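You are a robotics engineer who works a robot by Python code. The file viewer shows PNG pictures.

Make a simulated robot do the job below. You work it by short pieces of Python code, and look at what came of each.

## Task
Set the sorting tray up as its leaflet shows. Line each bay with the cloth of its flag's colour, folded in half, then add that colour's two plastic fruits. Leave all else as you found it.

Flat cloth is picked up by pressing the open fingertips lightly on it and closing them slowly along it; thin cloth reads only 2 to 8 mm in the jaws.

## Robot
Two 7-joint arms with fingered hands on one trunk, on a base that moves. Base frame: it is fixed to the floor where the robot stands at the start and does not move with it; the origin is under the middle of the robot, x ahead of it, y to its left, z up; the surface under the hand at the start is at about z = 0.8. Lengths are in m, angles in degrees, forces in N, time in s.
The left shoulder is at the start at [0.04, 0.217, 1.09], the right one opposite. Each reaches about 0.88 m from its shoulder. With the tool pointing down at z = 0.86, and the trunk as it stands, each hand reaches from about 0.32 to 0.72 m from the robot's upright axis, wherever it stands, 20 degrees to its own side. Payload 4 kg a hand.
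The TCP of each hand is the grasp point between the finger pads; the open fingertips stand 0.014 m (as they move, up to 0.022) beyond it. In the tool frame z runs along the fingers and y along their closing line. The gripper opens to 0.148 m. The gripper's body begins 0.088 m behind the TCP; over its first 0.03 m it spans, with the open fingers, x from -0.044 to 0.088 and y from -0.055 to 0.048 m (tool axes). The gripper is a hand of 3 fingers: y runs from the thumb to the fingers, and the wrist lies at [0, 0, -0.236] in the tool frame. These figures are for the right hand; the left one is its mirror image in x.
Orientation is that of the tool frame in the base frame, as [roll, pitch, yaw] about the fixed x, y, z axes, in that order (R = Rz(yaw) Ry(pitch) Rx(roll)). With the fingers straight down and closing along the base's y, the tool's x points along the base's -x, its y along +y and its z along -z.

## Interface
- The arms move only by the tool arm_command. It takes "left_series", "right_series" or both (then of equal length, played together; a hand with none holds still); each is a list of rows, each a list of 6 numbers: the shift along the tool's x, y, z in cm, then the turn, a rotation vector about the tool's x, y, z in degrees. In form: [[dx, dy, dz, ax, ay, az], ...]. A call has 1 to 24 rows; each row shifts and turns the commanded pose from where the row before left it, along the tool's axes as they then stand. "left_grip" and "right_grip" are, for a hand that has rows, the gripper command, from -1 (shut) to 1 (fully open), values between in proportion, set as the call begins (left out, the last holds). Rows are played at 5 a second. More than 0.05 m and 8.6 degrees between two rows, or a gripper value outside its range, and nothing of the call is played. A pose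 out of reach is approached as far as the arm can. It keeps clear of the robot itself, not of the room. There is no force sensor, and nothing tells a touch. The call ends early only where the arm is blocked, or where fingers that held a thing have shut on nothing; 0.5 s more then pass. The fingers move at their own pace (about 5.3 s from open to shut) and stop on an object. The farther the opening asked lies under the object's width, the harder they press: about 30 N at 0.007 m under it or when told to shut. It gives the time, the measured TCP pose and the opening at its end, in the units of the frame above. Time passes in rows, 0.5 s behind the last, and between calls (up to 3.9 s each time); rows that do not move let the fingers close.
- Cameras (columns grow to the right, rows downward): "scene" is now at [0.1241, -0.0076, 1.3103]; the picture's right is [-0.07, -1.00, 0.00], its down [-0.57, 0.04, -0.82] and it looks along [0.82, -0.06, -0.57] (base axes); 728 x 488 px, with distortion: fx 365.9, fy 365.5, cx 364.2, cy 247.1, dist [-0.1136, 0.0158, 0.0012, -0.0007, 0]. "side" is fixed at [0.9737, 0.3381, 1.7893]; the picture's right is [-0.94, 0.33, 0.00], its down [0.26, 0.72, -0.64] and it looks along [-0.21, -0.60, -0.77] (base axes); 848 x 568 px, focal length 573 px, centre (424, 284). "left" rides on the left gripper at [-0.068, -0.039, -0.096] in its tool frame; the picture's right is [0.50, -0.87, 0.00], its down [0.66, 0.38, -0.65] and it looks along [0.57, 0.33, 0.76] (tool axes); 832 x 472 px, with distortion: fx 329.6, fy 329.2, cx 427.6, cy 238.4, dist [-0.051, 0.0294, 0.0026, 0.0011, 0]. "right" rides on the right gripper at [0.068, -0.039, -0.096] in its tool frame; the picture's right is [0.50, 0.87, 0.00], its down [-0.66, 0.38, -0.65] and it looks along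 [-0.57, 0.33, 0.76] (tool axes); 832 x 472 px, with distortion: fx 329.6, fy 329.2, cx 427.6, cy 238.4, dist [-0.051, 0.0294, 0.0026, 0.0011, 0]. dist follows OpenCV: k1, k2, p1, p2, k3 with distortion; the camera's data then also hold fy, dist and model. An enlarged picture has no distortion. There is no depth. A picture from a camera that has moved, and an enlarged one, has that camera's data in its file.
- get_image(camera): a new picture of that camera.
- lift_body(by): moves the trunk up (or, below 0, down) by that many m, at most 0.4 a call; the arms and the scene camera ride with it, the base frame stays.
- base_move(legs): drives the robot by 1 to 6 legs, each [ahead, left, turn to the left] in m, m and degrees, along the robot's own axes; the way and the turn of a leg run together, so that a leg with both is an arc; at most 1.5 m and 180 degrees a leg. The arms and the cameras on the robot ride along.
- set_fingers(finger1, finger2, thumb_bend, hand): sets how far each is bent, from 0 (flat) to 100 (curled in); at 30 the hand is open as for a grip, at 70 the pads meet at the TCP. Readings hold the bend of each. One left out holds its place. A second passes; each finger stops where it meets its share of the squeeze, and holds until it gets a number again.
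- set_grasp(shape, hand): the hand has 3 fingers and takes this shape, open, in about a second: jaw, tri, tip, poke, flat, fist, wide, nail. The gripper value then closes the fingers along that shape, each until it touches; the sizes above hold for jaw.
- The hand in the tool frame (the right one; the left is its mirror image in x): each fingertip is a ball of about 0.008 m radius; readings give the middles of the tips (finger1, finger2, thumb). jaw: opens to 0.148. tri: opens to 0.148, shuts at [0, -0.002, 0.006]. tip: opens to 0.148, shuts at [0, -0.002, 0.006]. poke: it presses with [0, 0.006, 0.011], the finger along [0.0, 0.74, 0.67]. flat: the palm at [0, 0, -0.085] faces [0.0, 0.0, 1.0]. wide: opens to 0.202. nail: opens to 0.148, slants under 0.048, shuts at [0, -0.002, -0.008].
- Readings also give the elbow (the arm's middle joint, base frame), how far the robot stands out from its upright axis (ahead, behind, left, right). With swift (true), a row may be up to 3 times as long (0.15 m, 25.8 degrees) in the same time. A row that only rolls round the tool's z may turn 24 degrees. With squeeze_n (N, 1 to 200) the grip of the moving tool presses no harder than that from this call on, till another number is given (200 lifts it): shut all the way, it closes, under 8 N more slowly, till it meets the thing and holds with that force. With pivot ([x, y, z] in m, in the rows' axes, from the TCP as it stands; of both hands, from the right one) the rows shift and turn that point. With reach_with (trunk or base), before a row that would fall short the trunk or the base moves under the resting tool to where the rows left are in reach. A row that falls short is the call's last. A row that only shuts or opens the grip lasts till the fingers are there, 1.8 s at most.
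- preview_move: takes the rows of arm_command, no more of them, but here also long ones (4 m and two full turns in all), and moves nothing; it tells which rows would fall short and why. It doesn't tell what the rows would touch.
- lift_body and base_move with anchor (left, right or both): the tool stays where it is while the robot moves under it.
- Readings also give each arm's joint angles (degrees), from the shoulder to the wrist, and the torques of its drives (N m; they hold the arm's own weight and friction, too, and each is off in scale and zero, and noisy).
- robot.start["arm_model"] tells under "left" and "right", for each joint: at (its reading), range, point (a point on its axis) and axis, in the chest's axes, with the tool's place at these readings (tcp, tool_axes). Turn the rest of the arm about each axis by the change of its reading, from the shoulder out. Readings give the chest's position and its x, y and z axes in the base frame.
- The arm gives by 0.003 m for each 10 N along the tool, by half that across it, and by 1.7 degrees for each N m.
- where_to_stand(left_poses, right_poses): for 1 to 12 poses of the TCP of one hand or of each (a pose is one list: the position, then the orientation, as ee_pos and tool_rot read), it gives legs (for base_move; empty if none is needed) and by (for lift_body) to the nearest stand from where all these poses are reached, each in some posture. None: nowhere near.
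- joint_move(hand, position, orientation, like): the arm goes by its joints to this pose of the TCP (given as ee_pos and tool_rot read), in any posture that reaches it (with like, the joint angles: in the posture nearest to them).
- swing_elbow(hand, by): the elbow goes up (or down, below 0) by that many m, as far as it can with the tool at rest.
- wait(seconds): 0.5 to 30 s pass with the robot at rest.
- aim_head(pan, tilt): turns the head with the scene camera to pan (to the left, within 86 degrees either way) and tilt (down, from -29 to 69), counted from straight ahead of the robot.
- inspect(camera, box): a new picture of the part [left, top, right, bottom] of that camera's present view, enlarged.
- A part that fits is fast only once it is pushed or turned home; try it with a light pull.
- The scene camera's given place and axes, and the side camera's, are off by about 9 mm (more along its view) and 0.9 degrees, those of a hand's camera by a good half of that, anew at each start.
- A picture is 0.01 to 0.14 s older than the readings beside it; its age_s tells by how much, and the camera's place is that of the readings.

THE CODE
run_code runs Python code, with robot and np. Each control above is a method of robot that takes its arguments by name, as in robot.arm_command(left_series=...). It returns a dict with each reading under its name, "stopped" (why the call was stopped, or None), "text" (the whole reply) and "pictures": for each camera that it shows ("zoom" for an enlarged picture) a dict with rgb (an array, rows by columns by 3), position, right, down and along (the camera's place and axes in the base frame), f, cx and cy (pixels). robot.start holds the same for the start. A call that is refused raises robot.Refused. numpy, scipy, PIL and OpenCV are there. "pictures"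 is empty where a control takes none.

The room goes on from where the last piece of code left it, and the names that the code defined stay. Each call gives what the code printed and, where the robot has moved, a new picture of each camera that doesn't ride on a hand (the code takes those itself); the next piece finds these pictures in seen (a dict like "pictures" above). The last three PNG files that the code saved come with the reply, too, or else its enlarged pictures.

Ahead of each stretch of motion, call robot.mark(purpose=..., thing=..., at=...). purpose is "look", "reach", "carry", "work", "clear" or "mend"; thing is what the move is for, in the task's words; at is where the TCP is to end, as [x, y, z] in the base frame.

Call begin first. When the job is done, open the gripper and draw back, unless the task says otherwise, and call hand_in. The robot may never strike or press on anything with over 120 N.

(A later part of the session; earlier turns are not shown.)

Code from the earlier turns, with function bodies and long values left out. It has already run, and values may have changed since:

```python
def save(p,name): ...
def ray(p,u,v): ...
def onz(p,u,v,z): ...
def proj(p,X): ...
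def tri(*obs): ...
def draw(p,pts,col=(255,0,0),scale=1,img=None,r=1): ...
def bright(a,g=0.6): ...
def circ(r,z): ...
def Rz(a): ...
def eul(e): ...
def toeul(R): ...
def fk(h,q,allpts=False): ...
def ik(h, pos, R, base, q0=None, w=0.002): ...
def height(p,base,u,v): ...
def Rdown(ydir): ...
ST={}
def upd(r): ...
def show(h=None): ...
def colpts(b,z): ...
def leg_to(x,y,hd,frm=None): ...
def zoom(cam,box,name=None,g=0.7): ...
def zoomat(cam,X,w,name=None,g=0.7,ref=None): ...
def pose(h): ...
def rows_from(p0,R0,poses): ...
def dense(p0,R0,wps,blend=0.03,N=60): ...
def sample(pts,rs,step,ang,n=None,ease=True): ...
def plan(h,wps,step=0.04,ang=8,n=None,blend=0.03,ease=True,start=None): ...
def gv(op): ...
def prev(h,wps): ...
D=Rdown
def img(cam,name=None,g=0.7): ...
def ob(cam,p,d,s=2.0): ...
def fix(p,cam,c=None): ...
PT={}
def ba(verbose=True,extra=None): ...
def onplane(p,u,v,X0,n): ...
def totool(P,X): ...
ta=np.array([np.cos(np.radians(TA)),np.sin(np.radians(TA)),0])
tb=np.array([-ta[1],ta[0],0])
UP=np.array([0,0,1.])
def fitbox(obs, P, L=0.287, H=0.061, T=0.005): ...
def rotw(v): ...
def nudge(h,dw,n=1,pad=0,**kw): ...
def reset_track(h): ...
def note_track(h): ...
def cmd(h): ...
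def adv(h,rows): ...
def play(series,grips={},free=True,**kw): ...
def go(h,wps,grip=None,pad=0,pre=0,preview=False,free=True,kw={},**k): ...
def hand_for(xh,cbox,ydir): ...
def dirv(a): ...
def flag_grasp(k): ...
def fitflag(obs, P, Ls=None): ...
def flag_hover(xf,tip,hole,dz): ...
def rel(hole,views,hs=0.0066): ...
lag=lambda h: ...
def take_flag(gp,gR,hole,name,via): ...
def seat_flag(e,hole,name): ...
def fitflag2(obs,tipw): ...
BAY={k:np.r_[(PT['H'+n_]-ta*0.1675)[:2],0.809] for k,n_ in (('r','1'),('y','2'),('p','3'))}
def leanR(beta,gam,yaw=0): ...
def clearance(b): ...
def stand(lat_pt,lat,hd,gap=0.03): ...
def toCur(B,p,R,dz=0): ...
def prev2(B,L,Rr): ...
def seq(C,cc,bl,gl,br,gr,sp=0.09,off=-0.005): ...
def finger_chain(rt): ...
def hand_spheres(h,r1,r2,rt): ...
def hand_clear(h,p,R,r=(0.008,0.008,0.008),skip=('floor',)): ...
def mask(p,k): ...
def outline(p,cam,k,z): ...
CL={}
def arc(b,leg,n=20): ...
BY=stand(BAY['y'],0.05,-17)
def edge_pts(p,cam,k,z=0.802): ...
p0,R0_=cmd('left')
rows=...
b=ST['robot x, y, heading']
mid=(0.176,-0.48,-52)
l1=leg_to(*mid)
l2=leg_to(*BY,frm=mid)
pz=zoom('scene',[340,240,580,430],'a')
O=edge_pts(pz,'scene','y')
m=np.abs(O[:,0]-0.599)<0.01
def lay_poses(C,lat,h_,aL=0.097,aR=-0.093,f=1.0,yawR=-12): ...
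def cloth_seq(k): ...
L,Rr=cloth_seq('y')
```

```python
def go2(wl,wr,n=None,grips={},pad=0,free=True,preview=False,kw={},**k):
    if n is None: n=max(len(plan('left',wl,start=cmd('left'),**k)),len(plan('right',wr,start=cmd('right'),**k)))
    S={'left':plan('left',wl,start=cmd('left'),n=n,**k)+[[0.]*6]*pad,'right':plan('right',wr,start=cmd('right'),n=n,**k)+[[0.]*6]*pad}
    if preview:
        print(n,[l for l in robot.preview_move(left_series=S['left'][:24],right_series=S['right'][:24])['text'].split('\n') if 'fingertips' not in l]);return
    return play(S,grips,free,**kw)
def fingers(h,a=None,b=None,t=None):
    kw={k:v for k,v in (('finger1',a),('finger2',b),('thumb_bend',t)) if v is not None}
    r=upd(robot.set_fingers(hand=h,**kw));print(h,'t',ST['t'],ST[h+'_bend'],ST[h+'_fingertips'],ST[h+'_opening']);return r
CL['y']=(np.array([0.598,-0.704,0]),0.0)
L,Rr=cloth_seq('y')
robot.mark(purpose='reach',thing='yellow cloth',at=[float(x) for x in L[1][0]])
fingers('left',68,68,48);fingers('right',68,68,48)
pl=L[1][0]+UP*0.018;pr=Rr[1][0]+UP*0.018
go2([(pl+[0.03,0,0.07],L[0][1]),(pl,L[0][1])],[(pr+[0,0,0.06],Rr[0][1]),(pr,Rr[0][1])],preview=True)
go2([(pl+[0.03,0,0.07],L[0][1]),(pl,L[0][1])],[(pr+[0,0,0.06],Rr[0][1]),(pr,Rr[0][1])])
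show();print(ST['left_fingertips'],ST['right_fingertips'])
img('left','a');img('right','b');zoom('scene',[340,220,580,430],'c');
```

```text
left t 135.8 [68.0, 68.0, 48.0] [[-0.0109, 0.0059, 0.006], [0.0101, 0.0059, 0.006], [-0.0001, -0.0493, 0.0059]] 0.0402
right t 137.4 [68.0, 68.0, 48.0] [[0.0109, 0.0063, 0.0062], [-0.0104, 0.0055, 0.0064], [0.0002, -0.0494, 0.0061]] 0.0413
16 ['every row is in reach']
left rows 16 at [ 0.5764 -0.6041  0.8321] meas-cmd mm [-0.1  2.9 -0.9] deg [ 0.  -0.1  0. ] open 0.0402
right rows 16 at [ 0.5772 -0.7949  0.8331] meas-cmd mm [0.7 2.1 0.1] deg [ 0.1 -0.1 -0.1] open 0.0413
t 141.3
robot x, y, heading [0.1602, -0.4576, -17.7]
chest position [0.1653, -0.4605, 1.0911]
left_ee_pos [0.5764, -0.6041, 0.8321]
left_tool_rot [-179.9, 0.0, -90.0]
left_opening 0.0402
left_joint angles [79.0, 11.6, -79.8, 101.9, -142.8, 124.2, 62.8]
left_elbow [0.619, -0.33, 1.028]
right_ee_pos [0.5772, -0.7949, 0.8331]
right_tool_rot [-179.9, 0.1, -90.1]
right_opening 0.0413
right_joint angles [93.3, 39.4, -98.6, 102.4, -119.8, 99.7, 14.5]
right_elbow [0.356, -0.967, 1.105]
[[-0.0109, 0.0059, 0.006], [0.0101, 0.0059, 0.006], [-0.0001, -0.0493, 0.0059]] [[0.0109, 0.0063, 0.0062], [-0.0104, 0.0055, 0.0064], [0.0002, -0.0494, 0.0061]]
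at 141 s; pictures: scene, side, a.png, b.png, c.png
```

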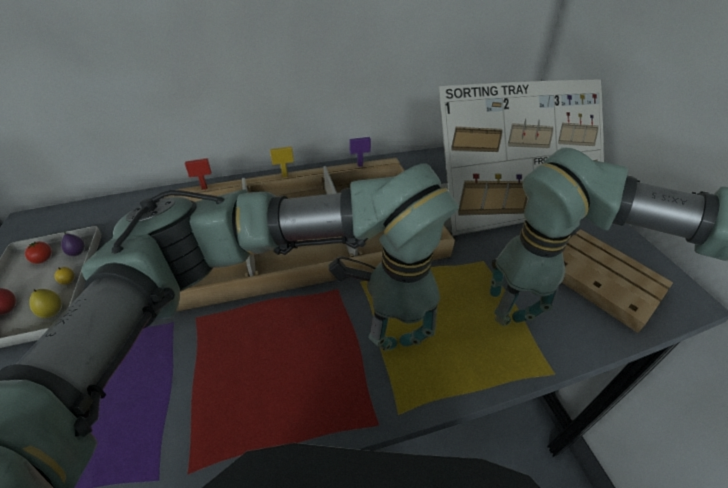

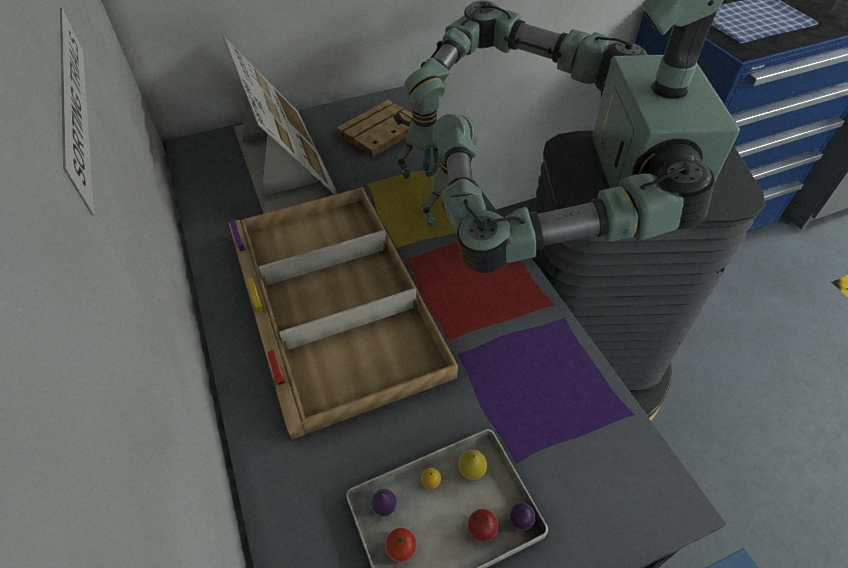

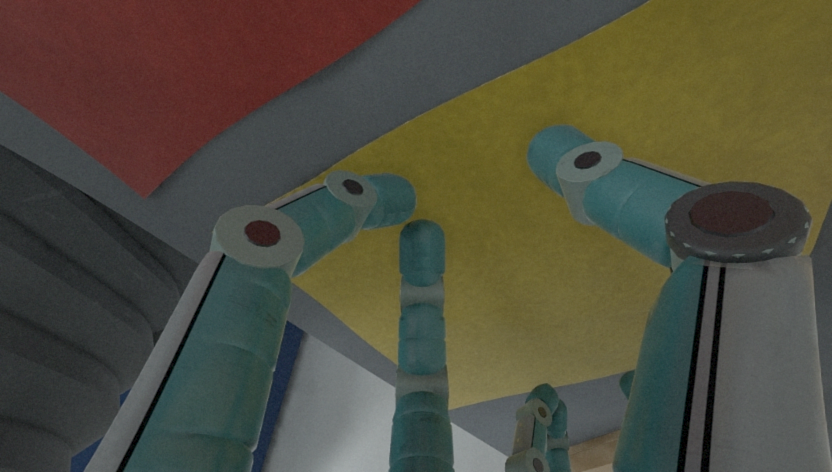

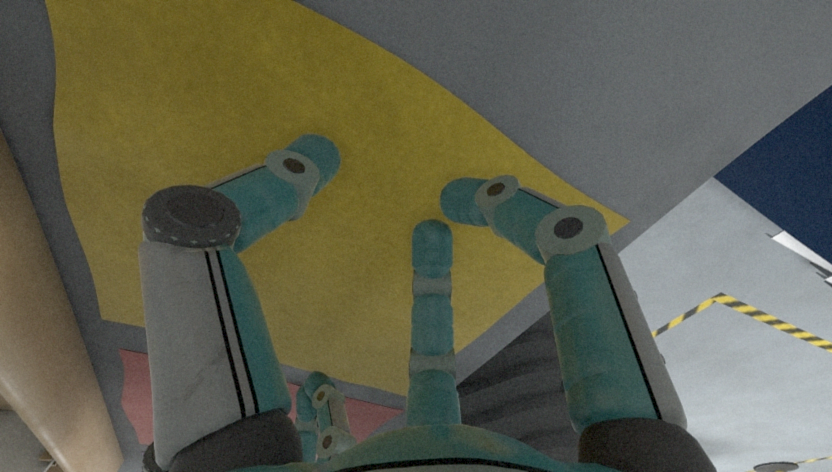

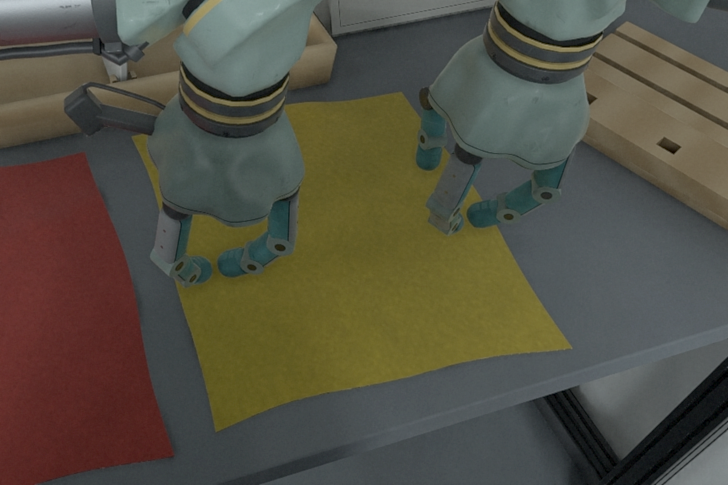

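```python
tq0={h:np.array(ST[h+'_joint torques']) for h in('left','right')}
tl=np.array([0.5765,-0.607,0.814]);tr=np.array([0.5765,-0.798,0.814])
go2([(tl,D(180))],[(tr,D(180))],n=4,free=False)
for h in tq0: print(np.array(ST[h+'_joint torques'])-tq0[h],ST[h+'_fingertips'])
img('left','a');img('right','b');
```

```text
left rows 4 at [ 0.576  -0.6061  0.8153] meas-cmd mm [-0.5  0.9  1.3] deg [ 0.  -0.1  0.1] open 0.04
right rows 4 at [ 0.5769 -0.7972  0.8153] meas-cmd mm [0.4 0.8 1.3] deg [-0.3  0.  -0.1] open 0.0413
[-1.28 -0.13 -0.81 -0.38 -0.25 -0.21  0.05] [[-0.0109, 0.0059, 0.006], [0.0101, 0.0059, 0.006], [-0.0001, -0.0493, 0.0059]]
[-0.35  0.39  0.02  0.52 -0.09 -0.05  0.  ] [[0.0109, 0.0063, 0.0062], [-0.0101, 0.0054, 0.0058], [0.0002, -0.0494, 0.0061]]
at 142 s; pictures: scene, side, a.png, b.png
```

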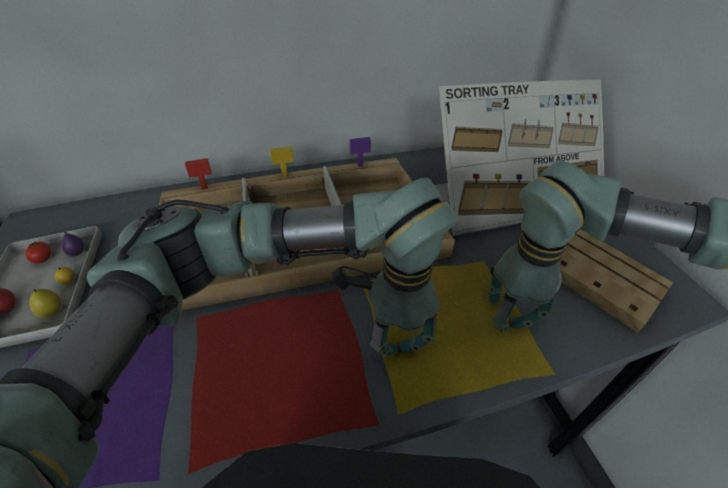

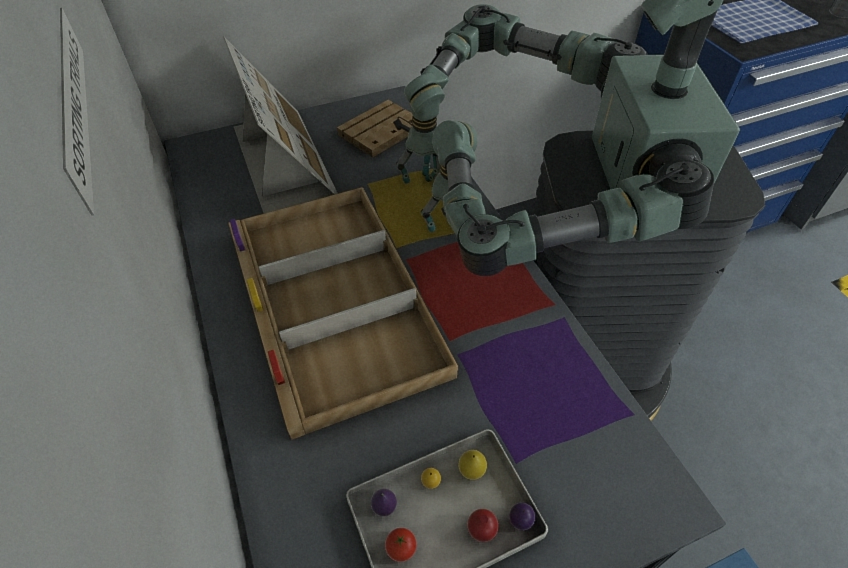

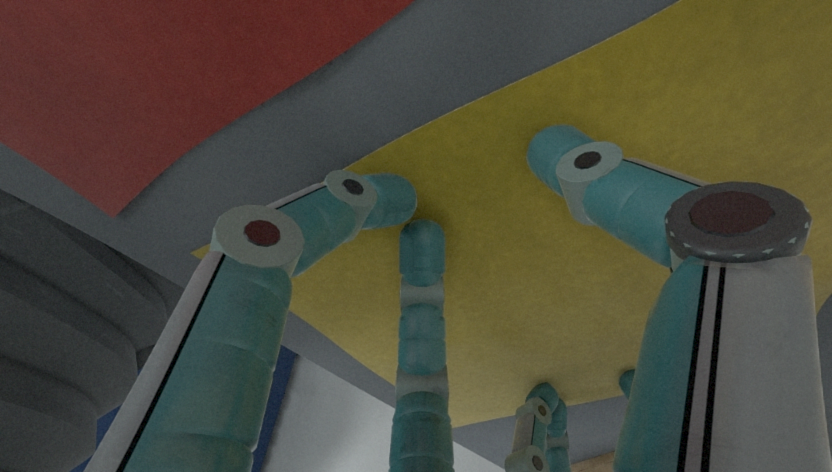

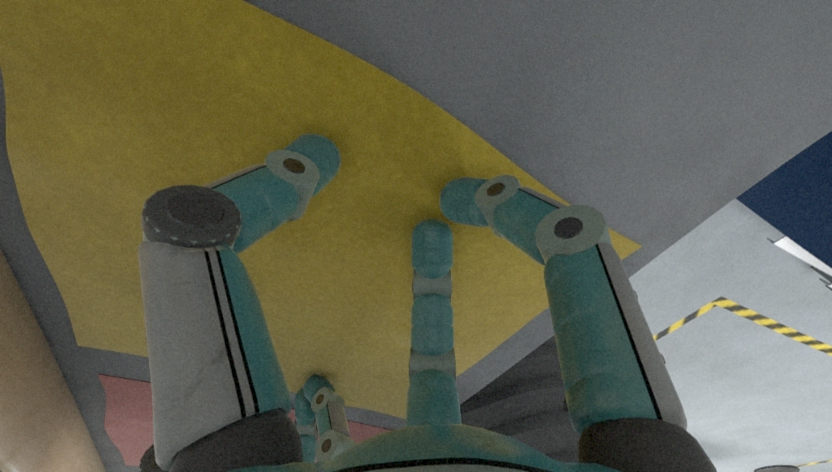

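```python
robot.mark(purpose='work',thing='pinch the yellow cloth along its midline',at=[0.5765,-0.607,0.814])
go2([(tl-UP*0.0013,D(180))],[(tr-UP*0.0013,D(180))],n=1,free=False)
fingers('left',t=55);fingers('right',t=58)
img('left','a');img('right','b');zoom('scene',[340,220,580,430],'c');
```

```text
left rows 1 at [ 0.576  -0.606   0.8152] meas-cmd mm [-0.5  1.   2.5] deg [ 0.  -0.1  0.1] open 0.04
right rows 1 at [ 0.5768 -0.7972  0.8152] meas-cmd mm [0.3 0.8 2.5] deg [-0.3  0.  -0.1] open 0.0413
left t 143.6 [68.0, 68.0, 55.0] [[-0.0099, 0.0053, 0.0059], [0.0101, 0.0059, 0.006], [0.0001, -0.0362, 0.0064]] 0.0275
right t 144.5 [68.0, 68.0, 56.0] [[0.0109, 0.0063, 0.0062], [-0.0101, 0.0054, 0.0058], [0.0005, -0.0351, 0.0069]] 0.0277
at 145 s; pictures: scene, side, a.png, b.png, c.png
```

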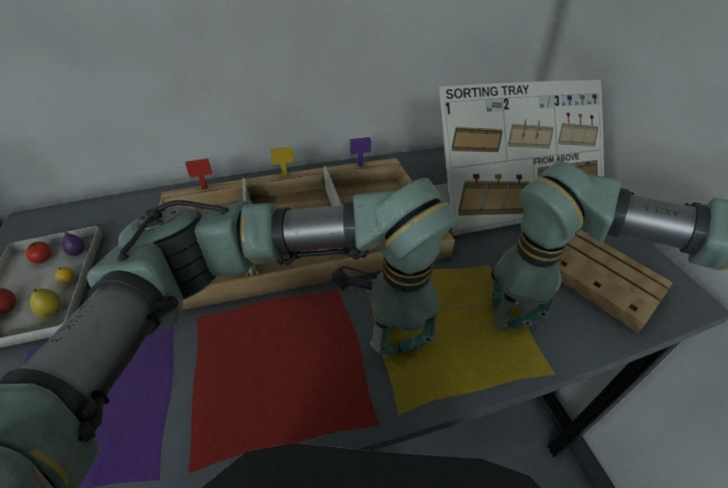

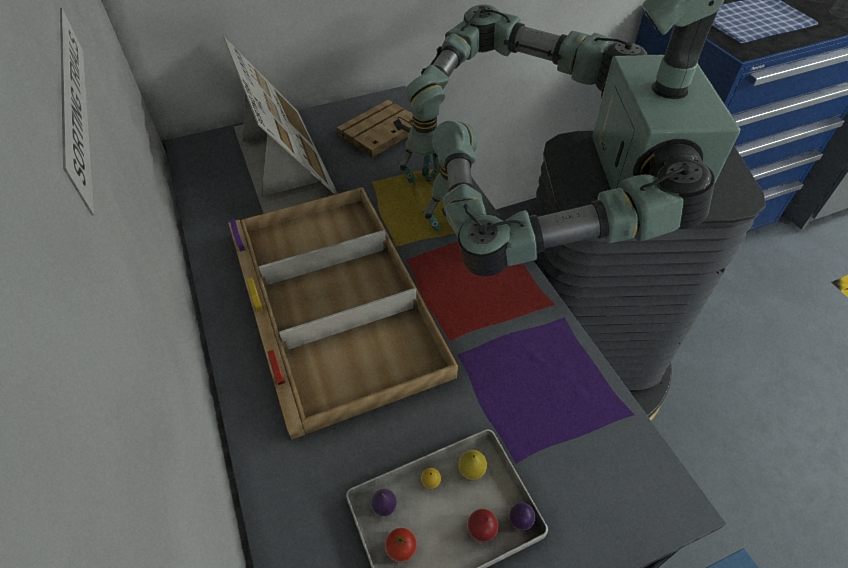

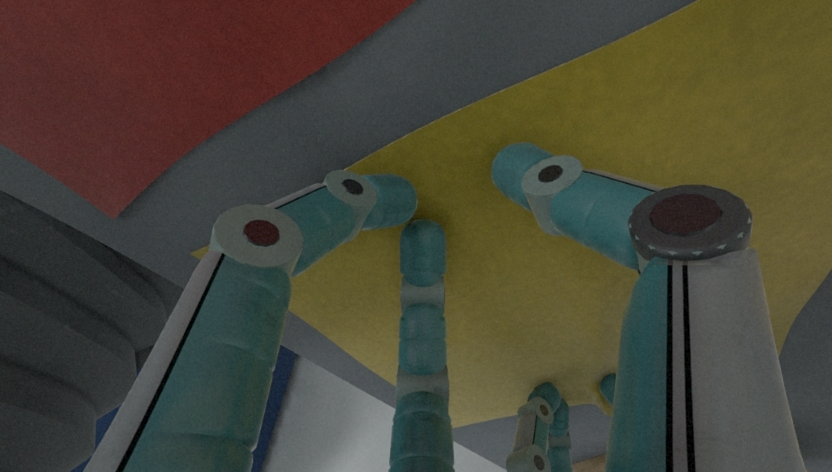

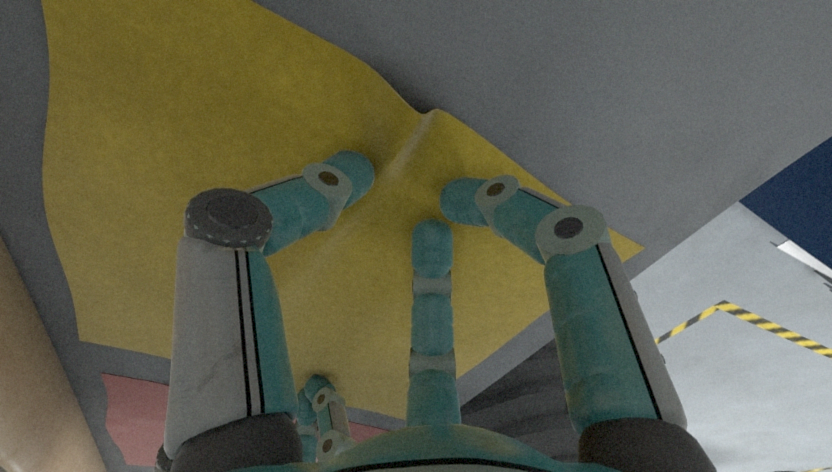

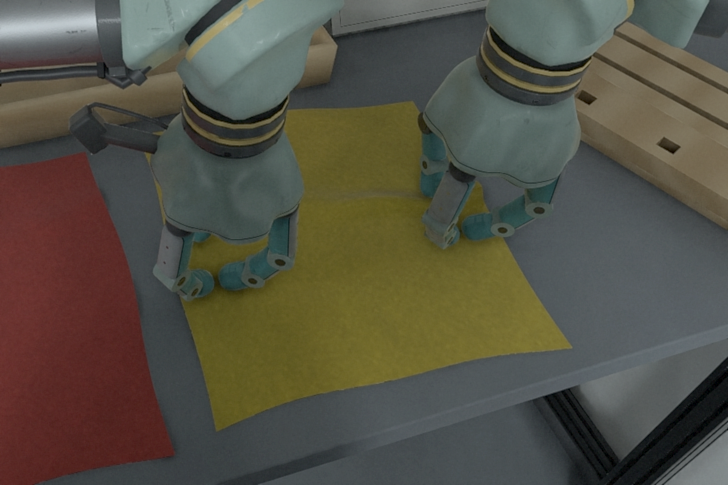

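```python
pz=zoom('side',[355,160,465,255],'a');O=edge_pts(pz,'side','y')
print([O[np.argmax((O-CL['y'][0])@dirv(a))] for a in(48,318)])
zoom('left',[330,60,620,260],'b');show()
```

```text
[array([ 0.7245, -0.5819,  0.802 ]), array([ 0.7133, -0.8304,  0.802 ])]
t 144.5
robot x, y, heading [0.1603, -0.4576, -17.7]
chest position [0.1646, -0.4599, 1.0911]
left_ee_pos [0.5759, -0.6059, 0.815]
left_tool_rot [-179.9, 0.0, -90.0]
left_opening 0.0275
left_joint angles [77.2, 11.4, -80.7, 101.1, -143.9, 122.5, 63.1]
left_elbow [0.617, -0.331, 1.016]
right_ee_pos [0.578, -0.7968, 0.8154]
right_tool_rot [-179.5, -0.3, -90.0]
right_opening 0.0277
right_joint angles [91.4, 39.4, -99.1, 102.1, -121.4, 97.9, 15.2]
right_elbow [0.357, -0.967, 1.094]
at 145 s; pictures: a.png, b.png
```

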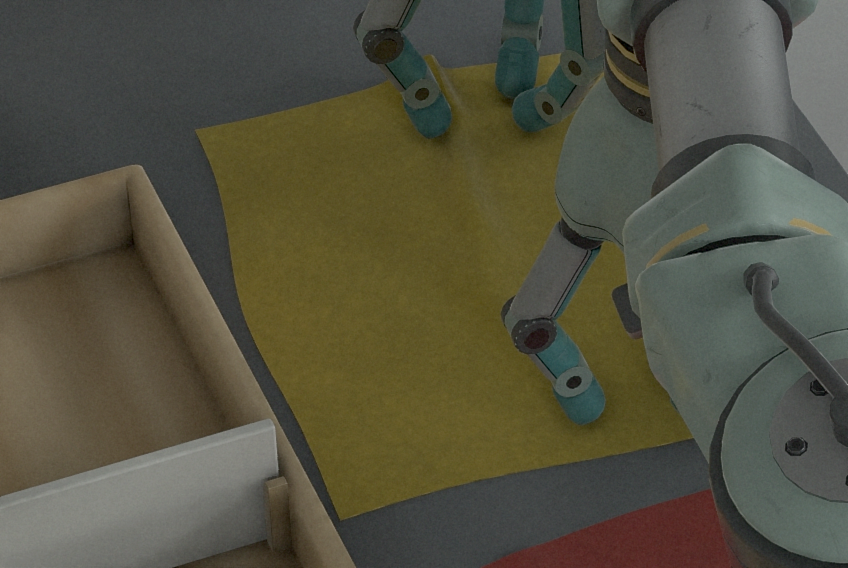

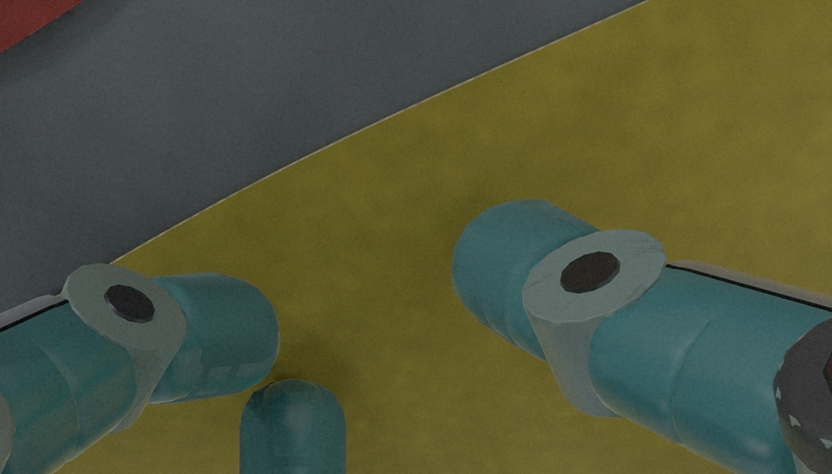

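```python
robot.mark(purpose='mend',thing='left thumb missed the yellow cloth',at=[0.5765,-0.607,0.814])
fingers('left',t=49)
go2([(tl-UP*0.002,rotw([0,1.4,0])@D(180))],[(tr-UP*0.0015,rotw([0,0.6,0])@D(180))],n=1,free=False)
robot.mark(purpose='work',thing='pinch the yellow cloth along its midline',at=[0.5765,-0.607,0.814])
fingers('left',t=58)
img('left','a');img('right','b')
pz=zoom('side',[355,160,465,255],'c');O=edge_pts(pz,'side','y')
print([O[np.argmax((O-CL['y'][0])@dirv(a))] for a in(48,318)])
```

```text
left t 145.4 [68.0, 68.0, 49.0] [[-0.0099, 0.0053, 0.0059], [0.0101, 0.0059, 0.006], [0.0004, -0.0467, 0.0057]] 0.0381
left rows 1 at [ 0.5764 -0.6059  0.8152] meas-cmd mm [-0.1  1.1  3.2] deg [-0.2 -0.4  0. ] open 0.0381
right rows 1 at [ 0.5781 -0.7969  0.8155] meas-cmd mm [1.6 1.1 3. ] deg [-0.1 -0.8  0.1] open 0.0275
left t 146.8 [68.0, 68.0, 54.0] [[-0.0103, 0.0059, 0.006], [0.0101, 0.0059, 0.006], [0.0, -0.0401, 0.007]] 0.0317
[array([ 0.722 , -0.5816,  0.802 ]), array([ 0.7129, -0.8307,  0.802 ])]
at 147 s; pictures: scene, side, a.png, b.png, c.png
```

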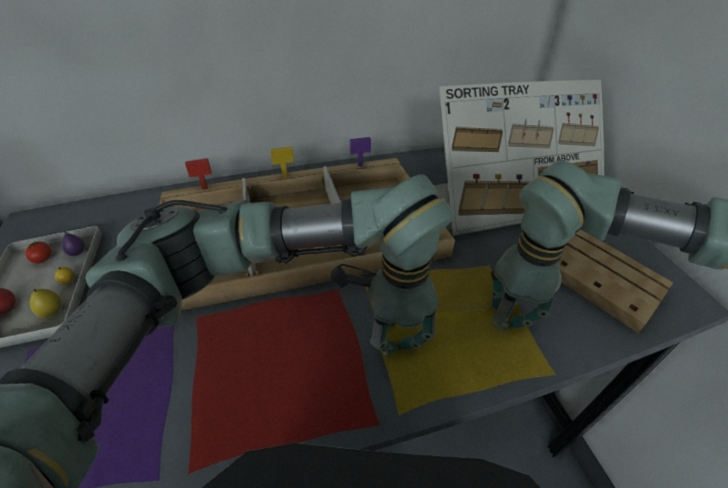

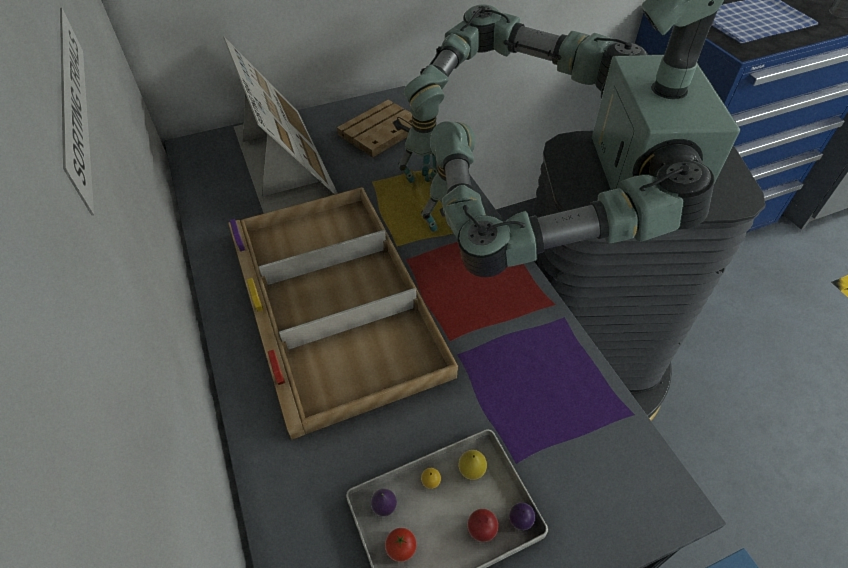

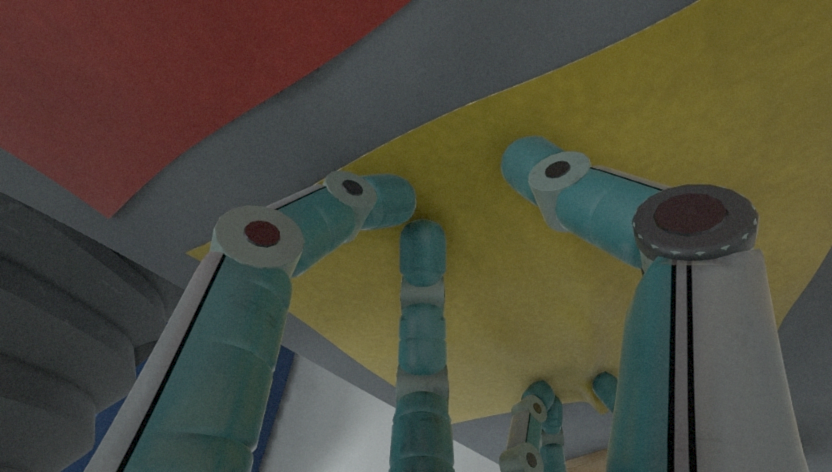

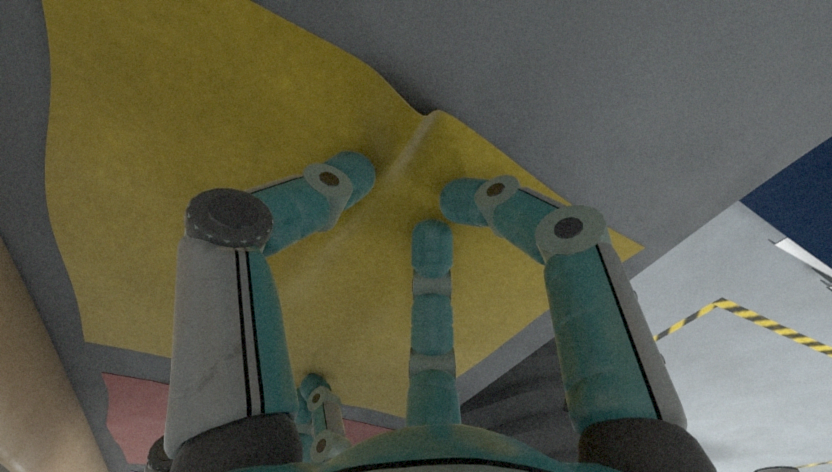

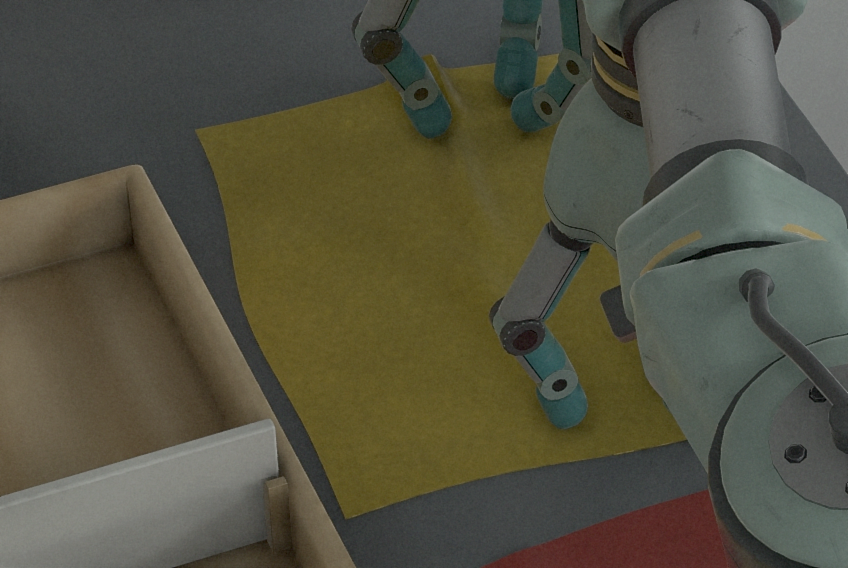

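```python
print(ST['left_joint torques']-tq0['left'],ST['right_joint torques']-tq0['right'])
go2([(tl-UP*0.0002,rotw([0,1.4,0])@D(180))],[(tr+UP*0.0001,rotw([0,0.8,0])@D(180))],n=1,free=False)
fingers('left',t=62);print(pose('left')[0]-cmd('left')[0],ST['left_tool_rot'])
fingers('right',t=62);print(pose('right')[0]-cmd('right')[0],ST['right_tool_rot'])
img('left','a');img('right','b')
pz=zoom('side',[355,160,465,255],'c');O=edge_pts(pz,'side','y')
print([O[np.argmax((O-CL['y'][0])@dirv(a))] for a in(48,318)])
```

```text
[-5.08 -0.86 -2.72  1.24  1.49  0.57  0.01] [-2.26  0.68 -1.34  1.09  0.36  0.52  0.03]
left rows 1 at [ 0.5785 -0.6067  0.8162] meas-cmd mm [2.  0.3 2.4] deg [-0.3 -0.8  0.1] open 0.0298
right rows 1 at [ 0.5786 -0.7971  0.8156] meas-cmd mm [2.1 0.9 1.5] deg [ 0.  -0.8  0.1] open 0.027
left t 148.4 [68.0, 68.0, 61.0] [[-0.0103, 0.0059, 0.006], [0.0101, 0.0059, 0.006], [-0.0006, -0.0266, 0.0071]] 0.0192
[0.0018 0.0001 0.0026] [179.2, -0.4, -89.9]
right t 149.3 [68.0, 68.0, 61.0] [[0.0109, 0.0063, 0.0062], [-0.0101, 0.0054, 0.0058], [-0.0005, -0.0258, 0.0066]] 0.0174
[0.0018 0.0006 0.0013] [179.8, -0.1, -89.9]
[array([ 0.7054, -0.5802,  0.802 ]), array([ 0.7021, -0.8295,  0.802 ])]
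at 149 s; pictures: scene, side, a.png, b.png, c.png
```

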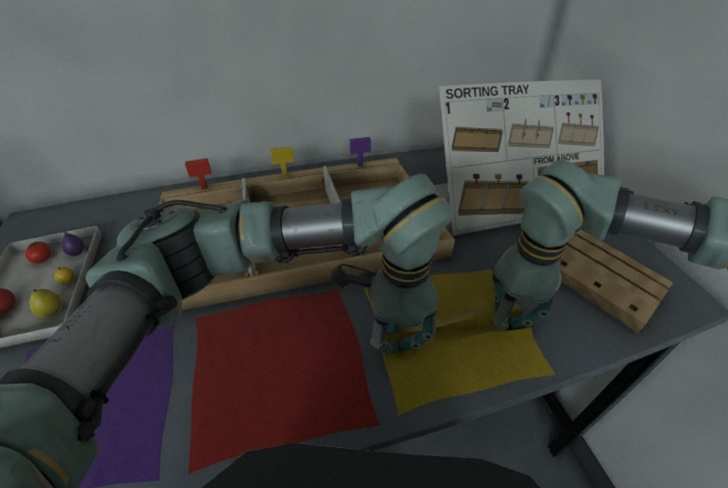

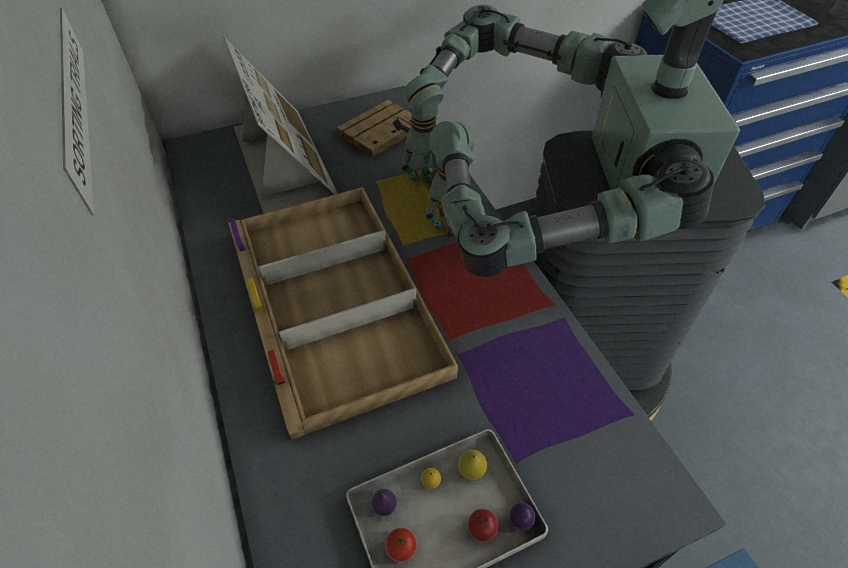

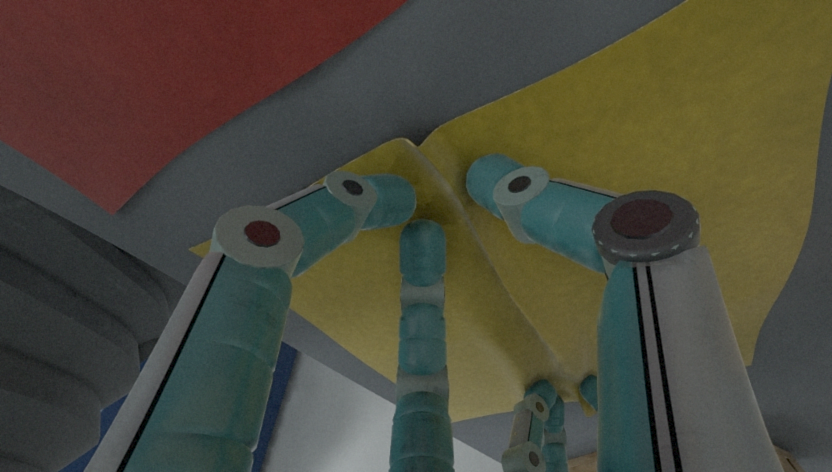

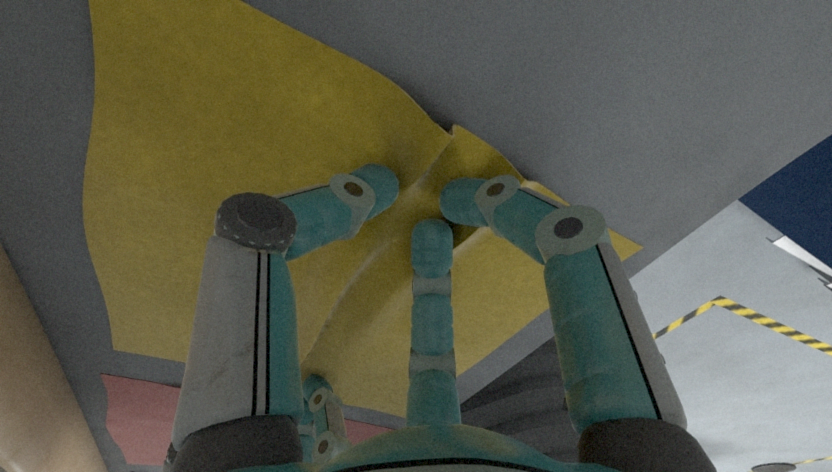

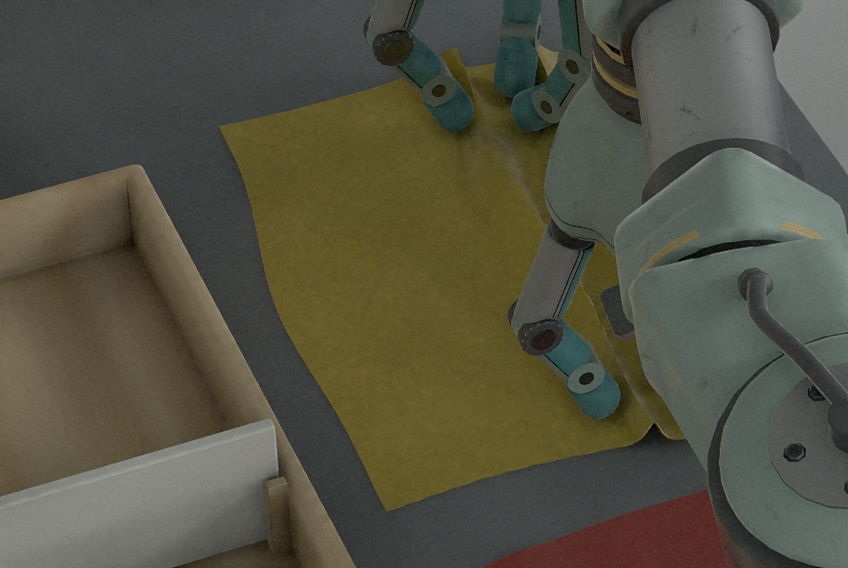

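```python
go2([(tl-UP*0.0001,rotw([0,0.9,0])@D(180))],[(tr-UP*0.0002,rotw([0,0.1,0])@D(180))],n=1,free=False)
fingers('left',t=74);fingers('right',t=74)
img('left','a');img('right','b')
pz=zoom('side',[355,160,465,255],'c');O=edge_pts(pz,'side','y')
print([O[np.argmax((O-CL['y'][0])@dirv(a))] for a in(48,318)])
```

```text
left rows 1 at [ 0.5784 -0.6069  0.8161] meas-cmd mm [1.9 0.1 2.2] deg [-0.5 -0.6  0.1] open 0.0189
right rows 1 at [ 0.5774 -0.7969  0.8152] meas-cmd mm [0.9 1.1 1.4] deg [-0.1 -0.2  0.1] open 0.0173
left t 150.8 [68.0, 68.0, 70.0] [[-0.0092, 0.0082, 0.0061], [0.0105, 0.007, 0.0057], [0.0004, -0.007, 0.0047]] 0.0016
right t 151.7 [68.0, 68.0, 69.0] [[0.0101, 0.0065, 0.0062], [-0.0101, 0.0071, 0.0054], [0.0006, -0.0066, 0.0038]] 0.001
[array([ 0.6877, -0.583 ,  0.802 ]), array([ 0.6774, -0.8315,  0.802 ])]
at 152 s; pictures: scene, side, a.png, b.png, c.png
```

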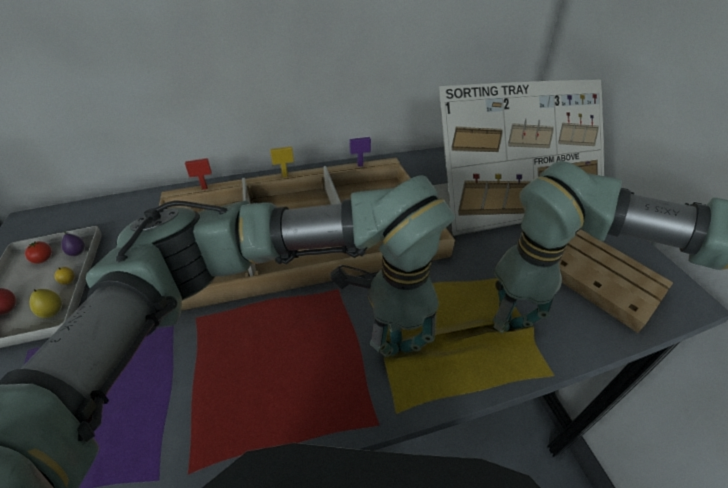

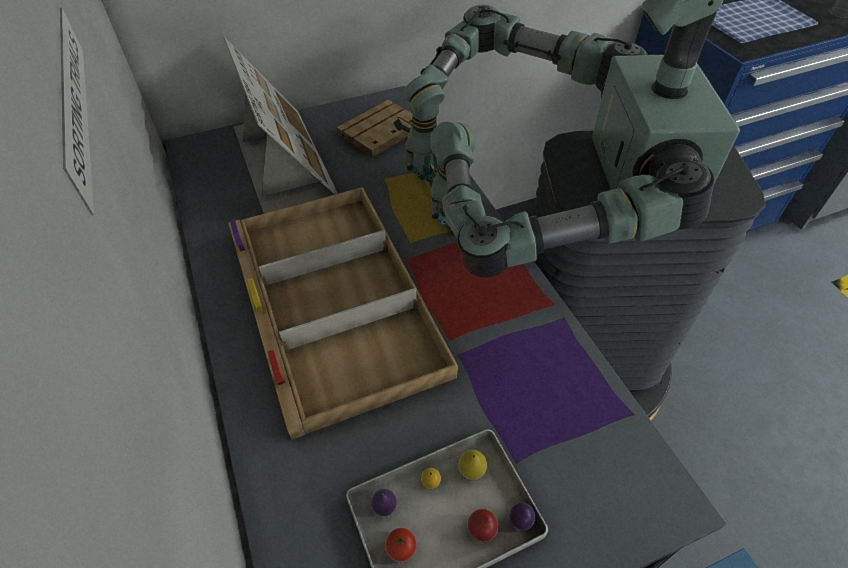

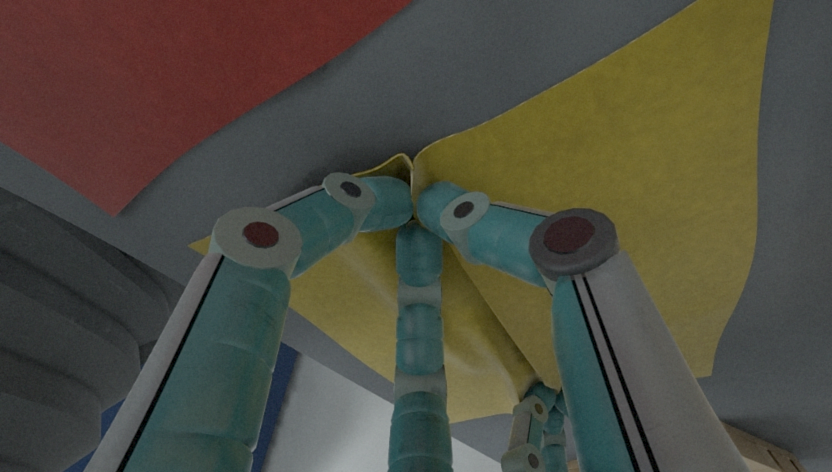

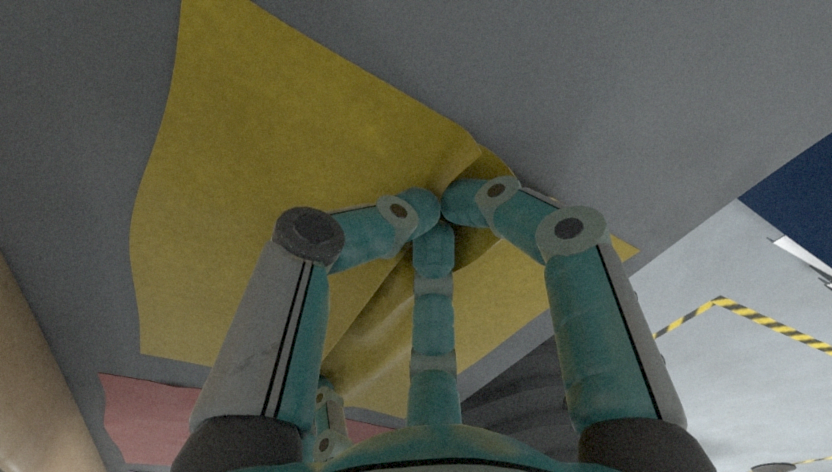

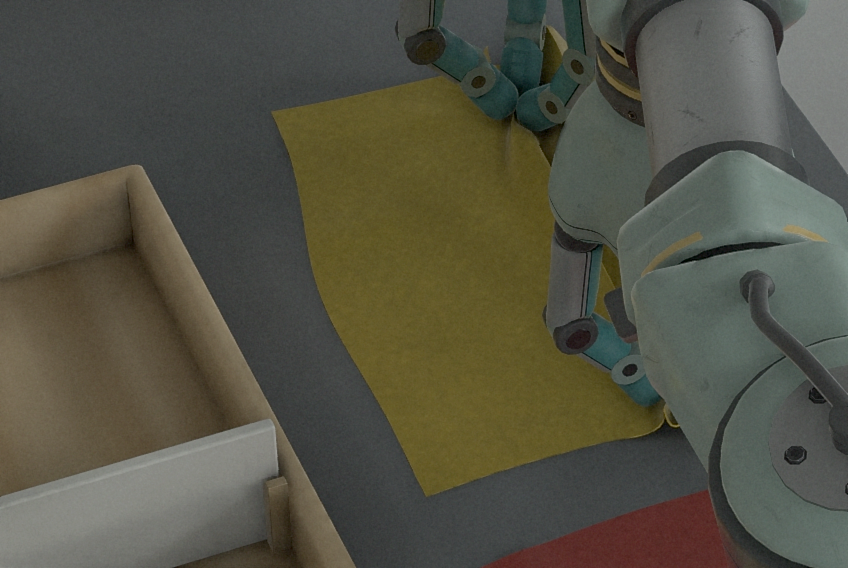

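```python
zoom('left',[320,120,520,300],'a');zoom('right',[360,120,560,300],'b');zoom('scene',[365,290,560,400],'c');
```

```text
at 152 s; pictures: a.png, b.png, c.png
```

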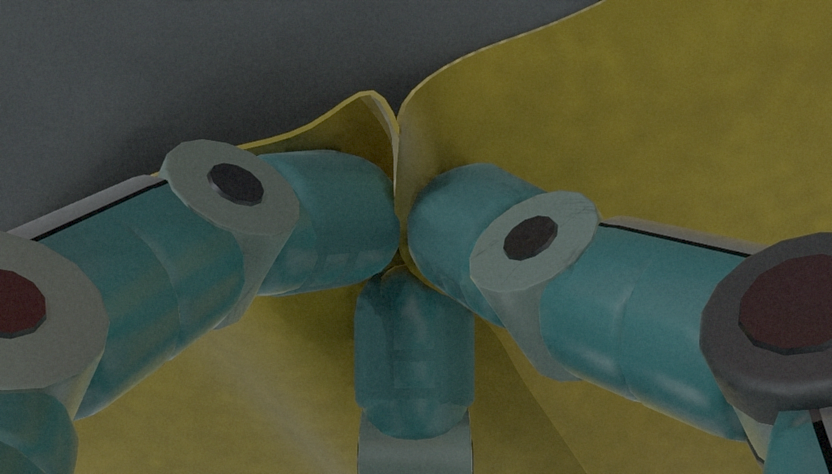

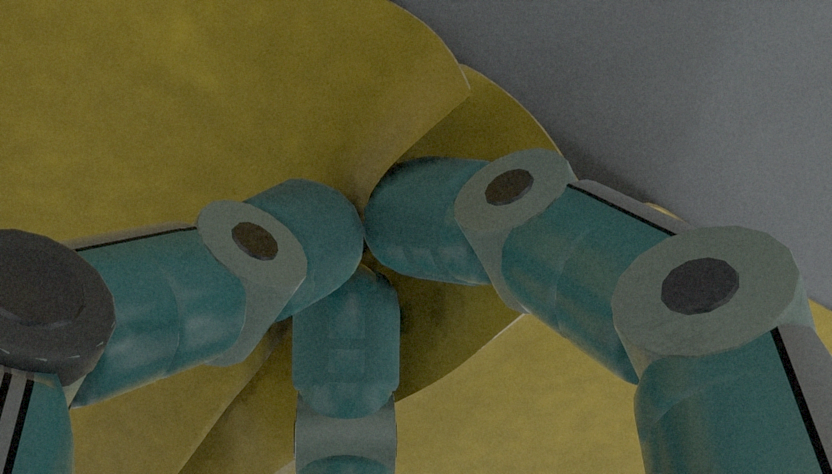

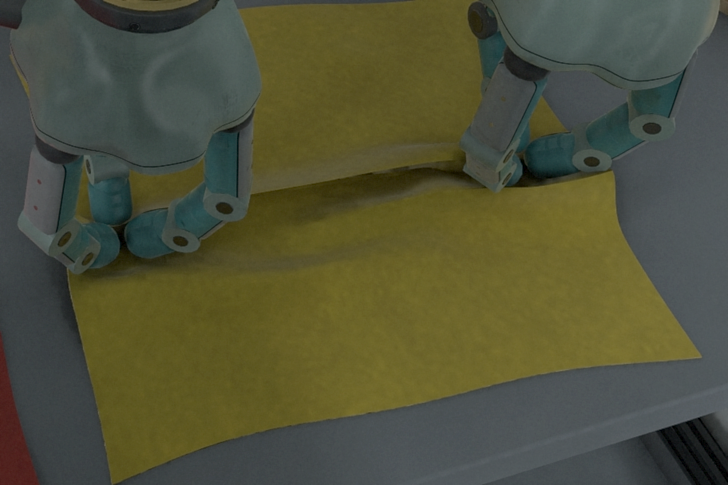

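```python
robot.mark(purpose='mend',thing='draw the yellow cloth flat again',at=[0.5765,-0.607,0.816])
go2([(tl+UP*0.0012,rotw([0,3.6,0])@D(180))],[(tr+UP*0.0010,rotw([0,3,0])@D(180))],n=1,free=False)
fingers('left',t=60);fingers('right',t=57)
print(pose('left')[0]-cmd('left')[0],pose('right')[0]-cmd('right')[0])
fingers('left',t=50);fingers('right',t=46)
print(pose('left')[0]-cmd('left')[0],pose('right')[0]-cmd('right')[0])
img('left','a');img('right','b')
pz=zoom('side',[355,160,465,255]);O=edge_pts(pz,'side','y')
print([O[np.argmax((O-CL['y'][0])@dirv(a))] for a in(48,318)])
pz=zoom('scene',[340,240,580,430],'c');O=edge_pts(pz,'scene','y')
print([O[np.argmax((O-CL['y'][0])@dirv(a))] for a in(138,228)])
```

```text
left rows 1 at [ 0.5768 -0.6067  0.8154] meas-cmd mm [0.3 0.3 0.2] deg [-0.2 -0.1 -0.1] open 0.0014
right rows 1 at [ 0.5772 -0.7975  0.8157] meas-cmd mm [0.7 0.5 0.7] deg [-0.3 -0.1  0.1] open 0.001
left t 153.3 [68.0, 68.0, 60.0] [[-0.01, 0.006, 0.0063], [0.0091, 0.0056, 0.0059], [-0.0005, -0.0234, 0.0046]] 0.0157
right t 154.2 [68.0, 68.0, 56.0] [[0.0108, 0.0062, 0.0061], [-0.0111, 0.0063, 0.0053], [0.0001, -0.0312, 0.0052]] 0.0242
[-0.0004  0.0009  0.0006] [-0.0001  0.0009  0.0011]
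left t 155.1 [68.0, 68.0, 52.0] [[-0.01, 0.006, 0.0063], [0.0091, 0.0056, 0.0059], [0.0, -0.0394, 0.0041]] 0.0317
right t 156.0 [68.0, 68.0, 48.0] [[0.0108, 0.0062, 0.0061], [-0.0111, 0.0063, 0.0053], [0.0002, -0.0486, 0.0054]] 0.0414
[-0.0008  0.0008  0.0013] [-0.0001  0.0009  0.0017]
[array([ 0.7121, -0.5963,  0.802 ]), array([ 0.6768, -0.8347,  0.802 ])]
[array([ 0.4741, -0.5755,  0.802 ]), array([ 0.472 , -0.8227,  0.802 ])]
at 156 s; pictures: scene, side, a.png, b.png, c.png
```

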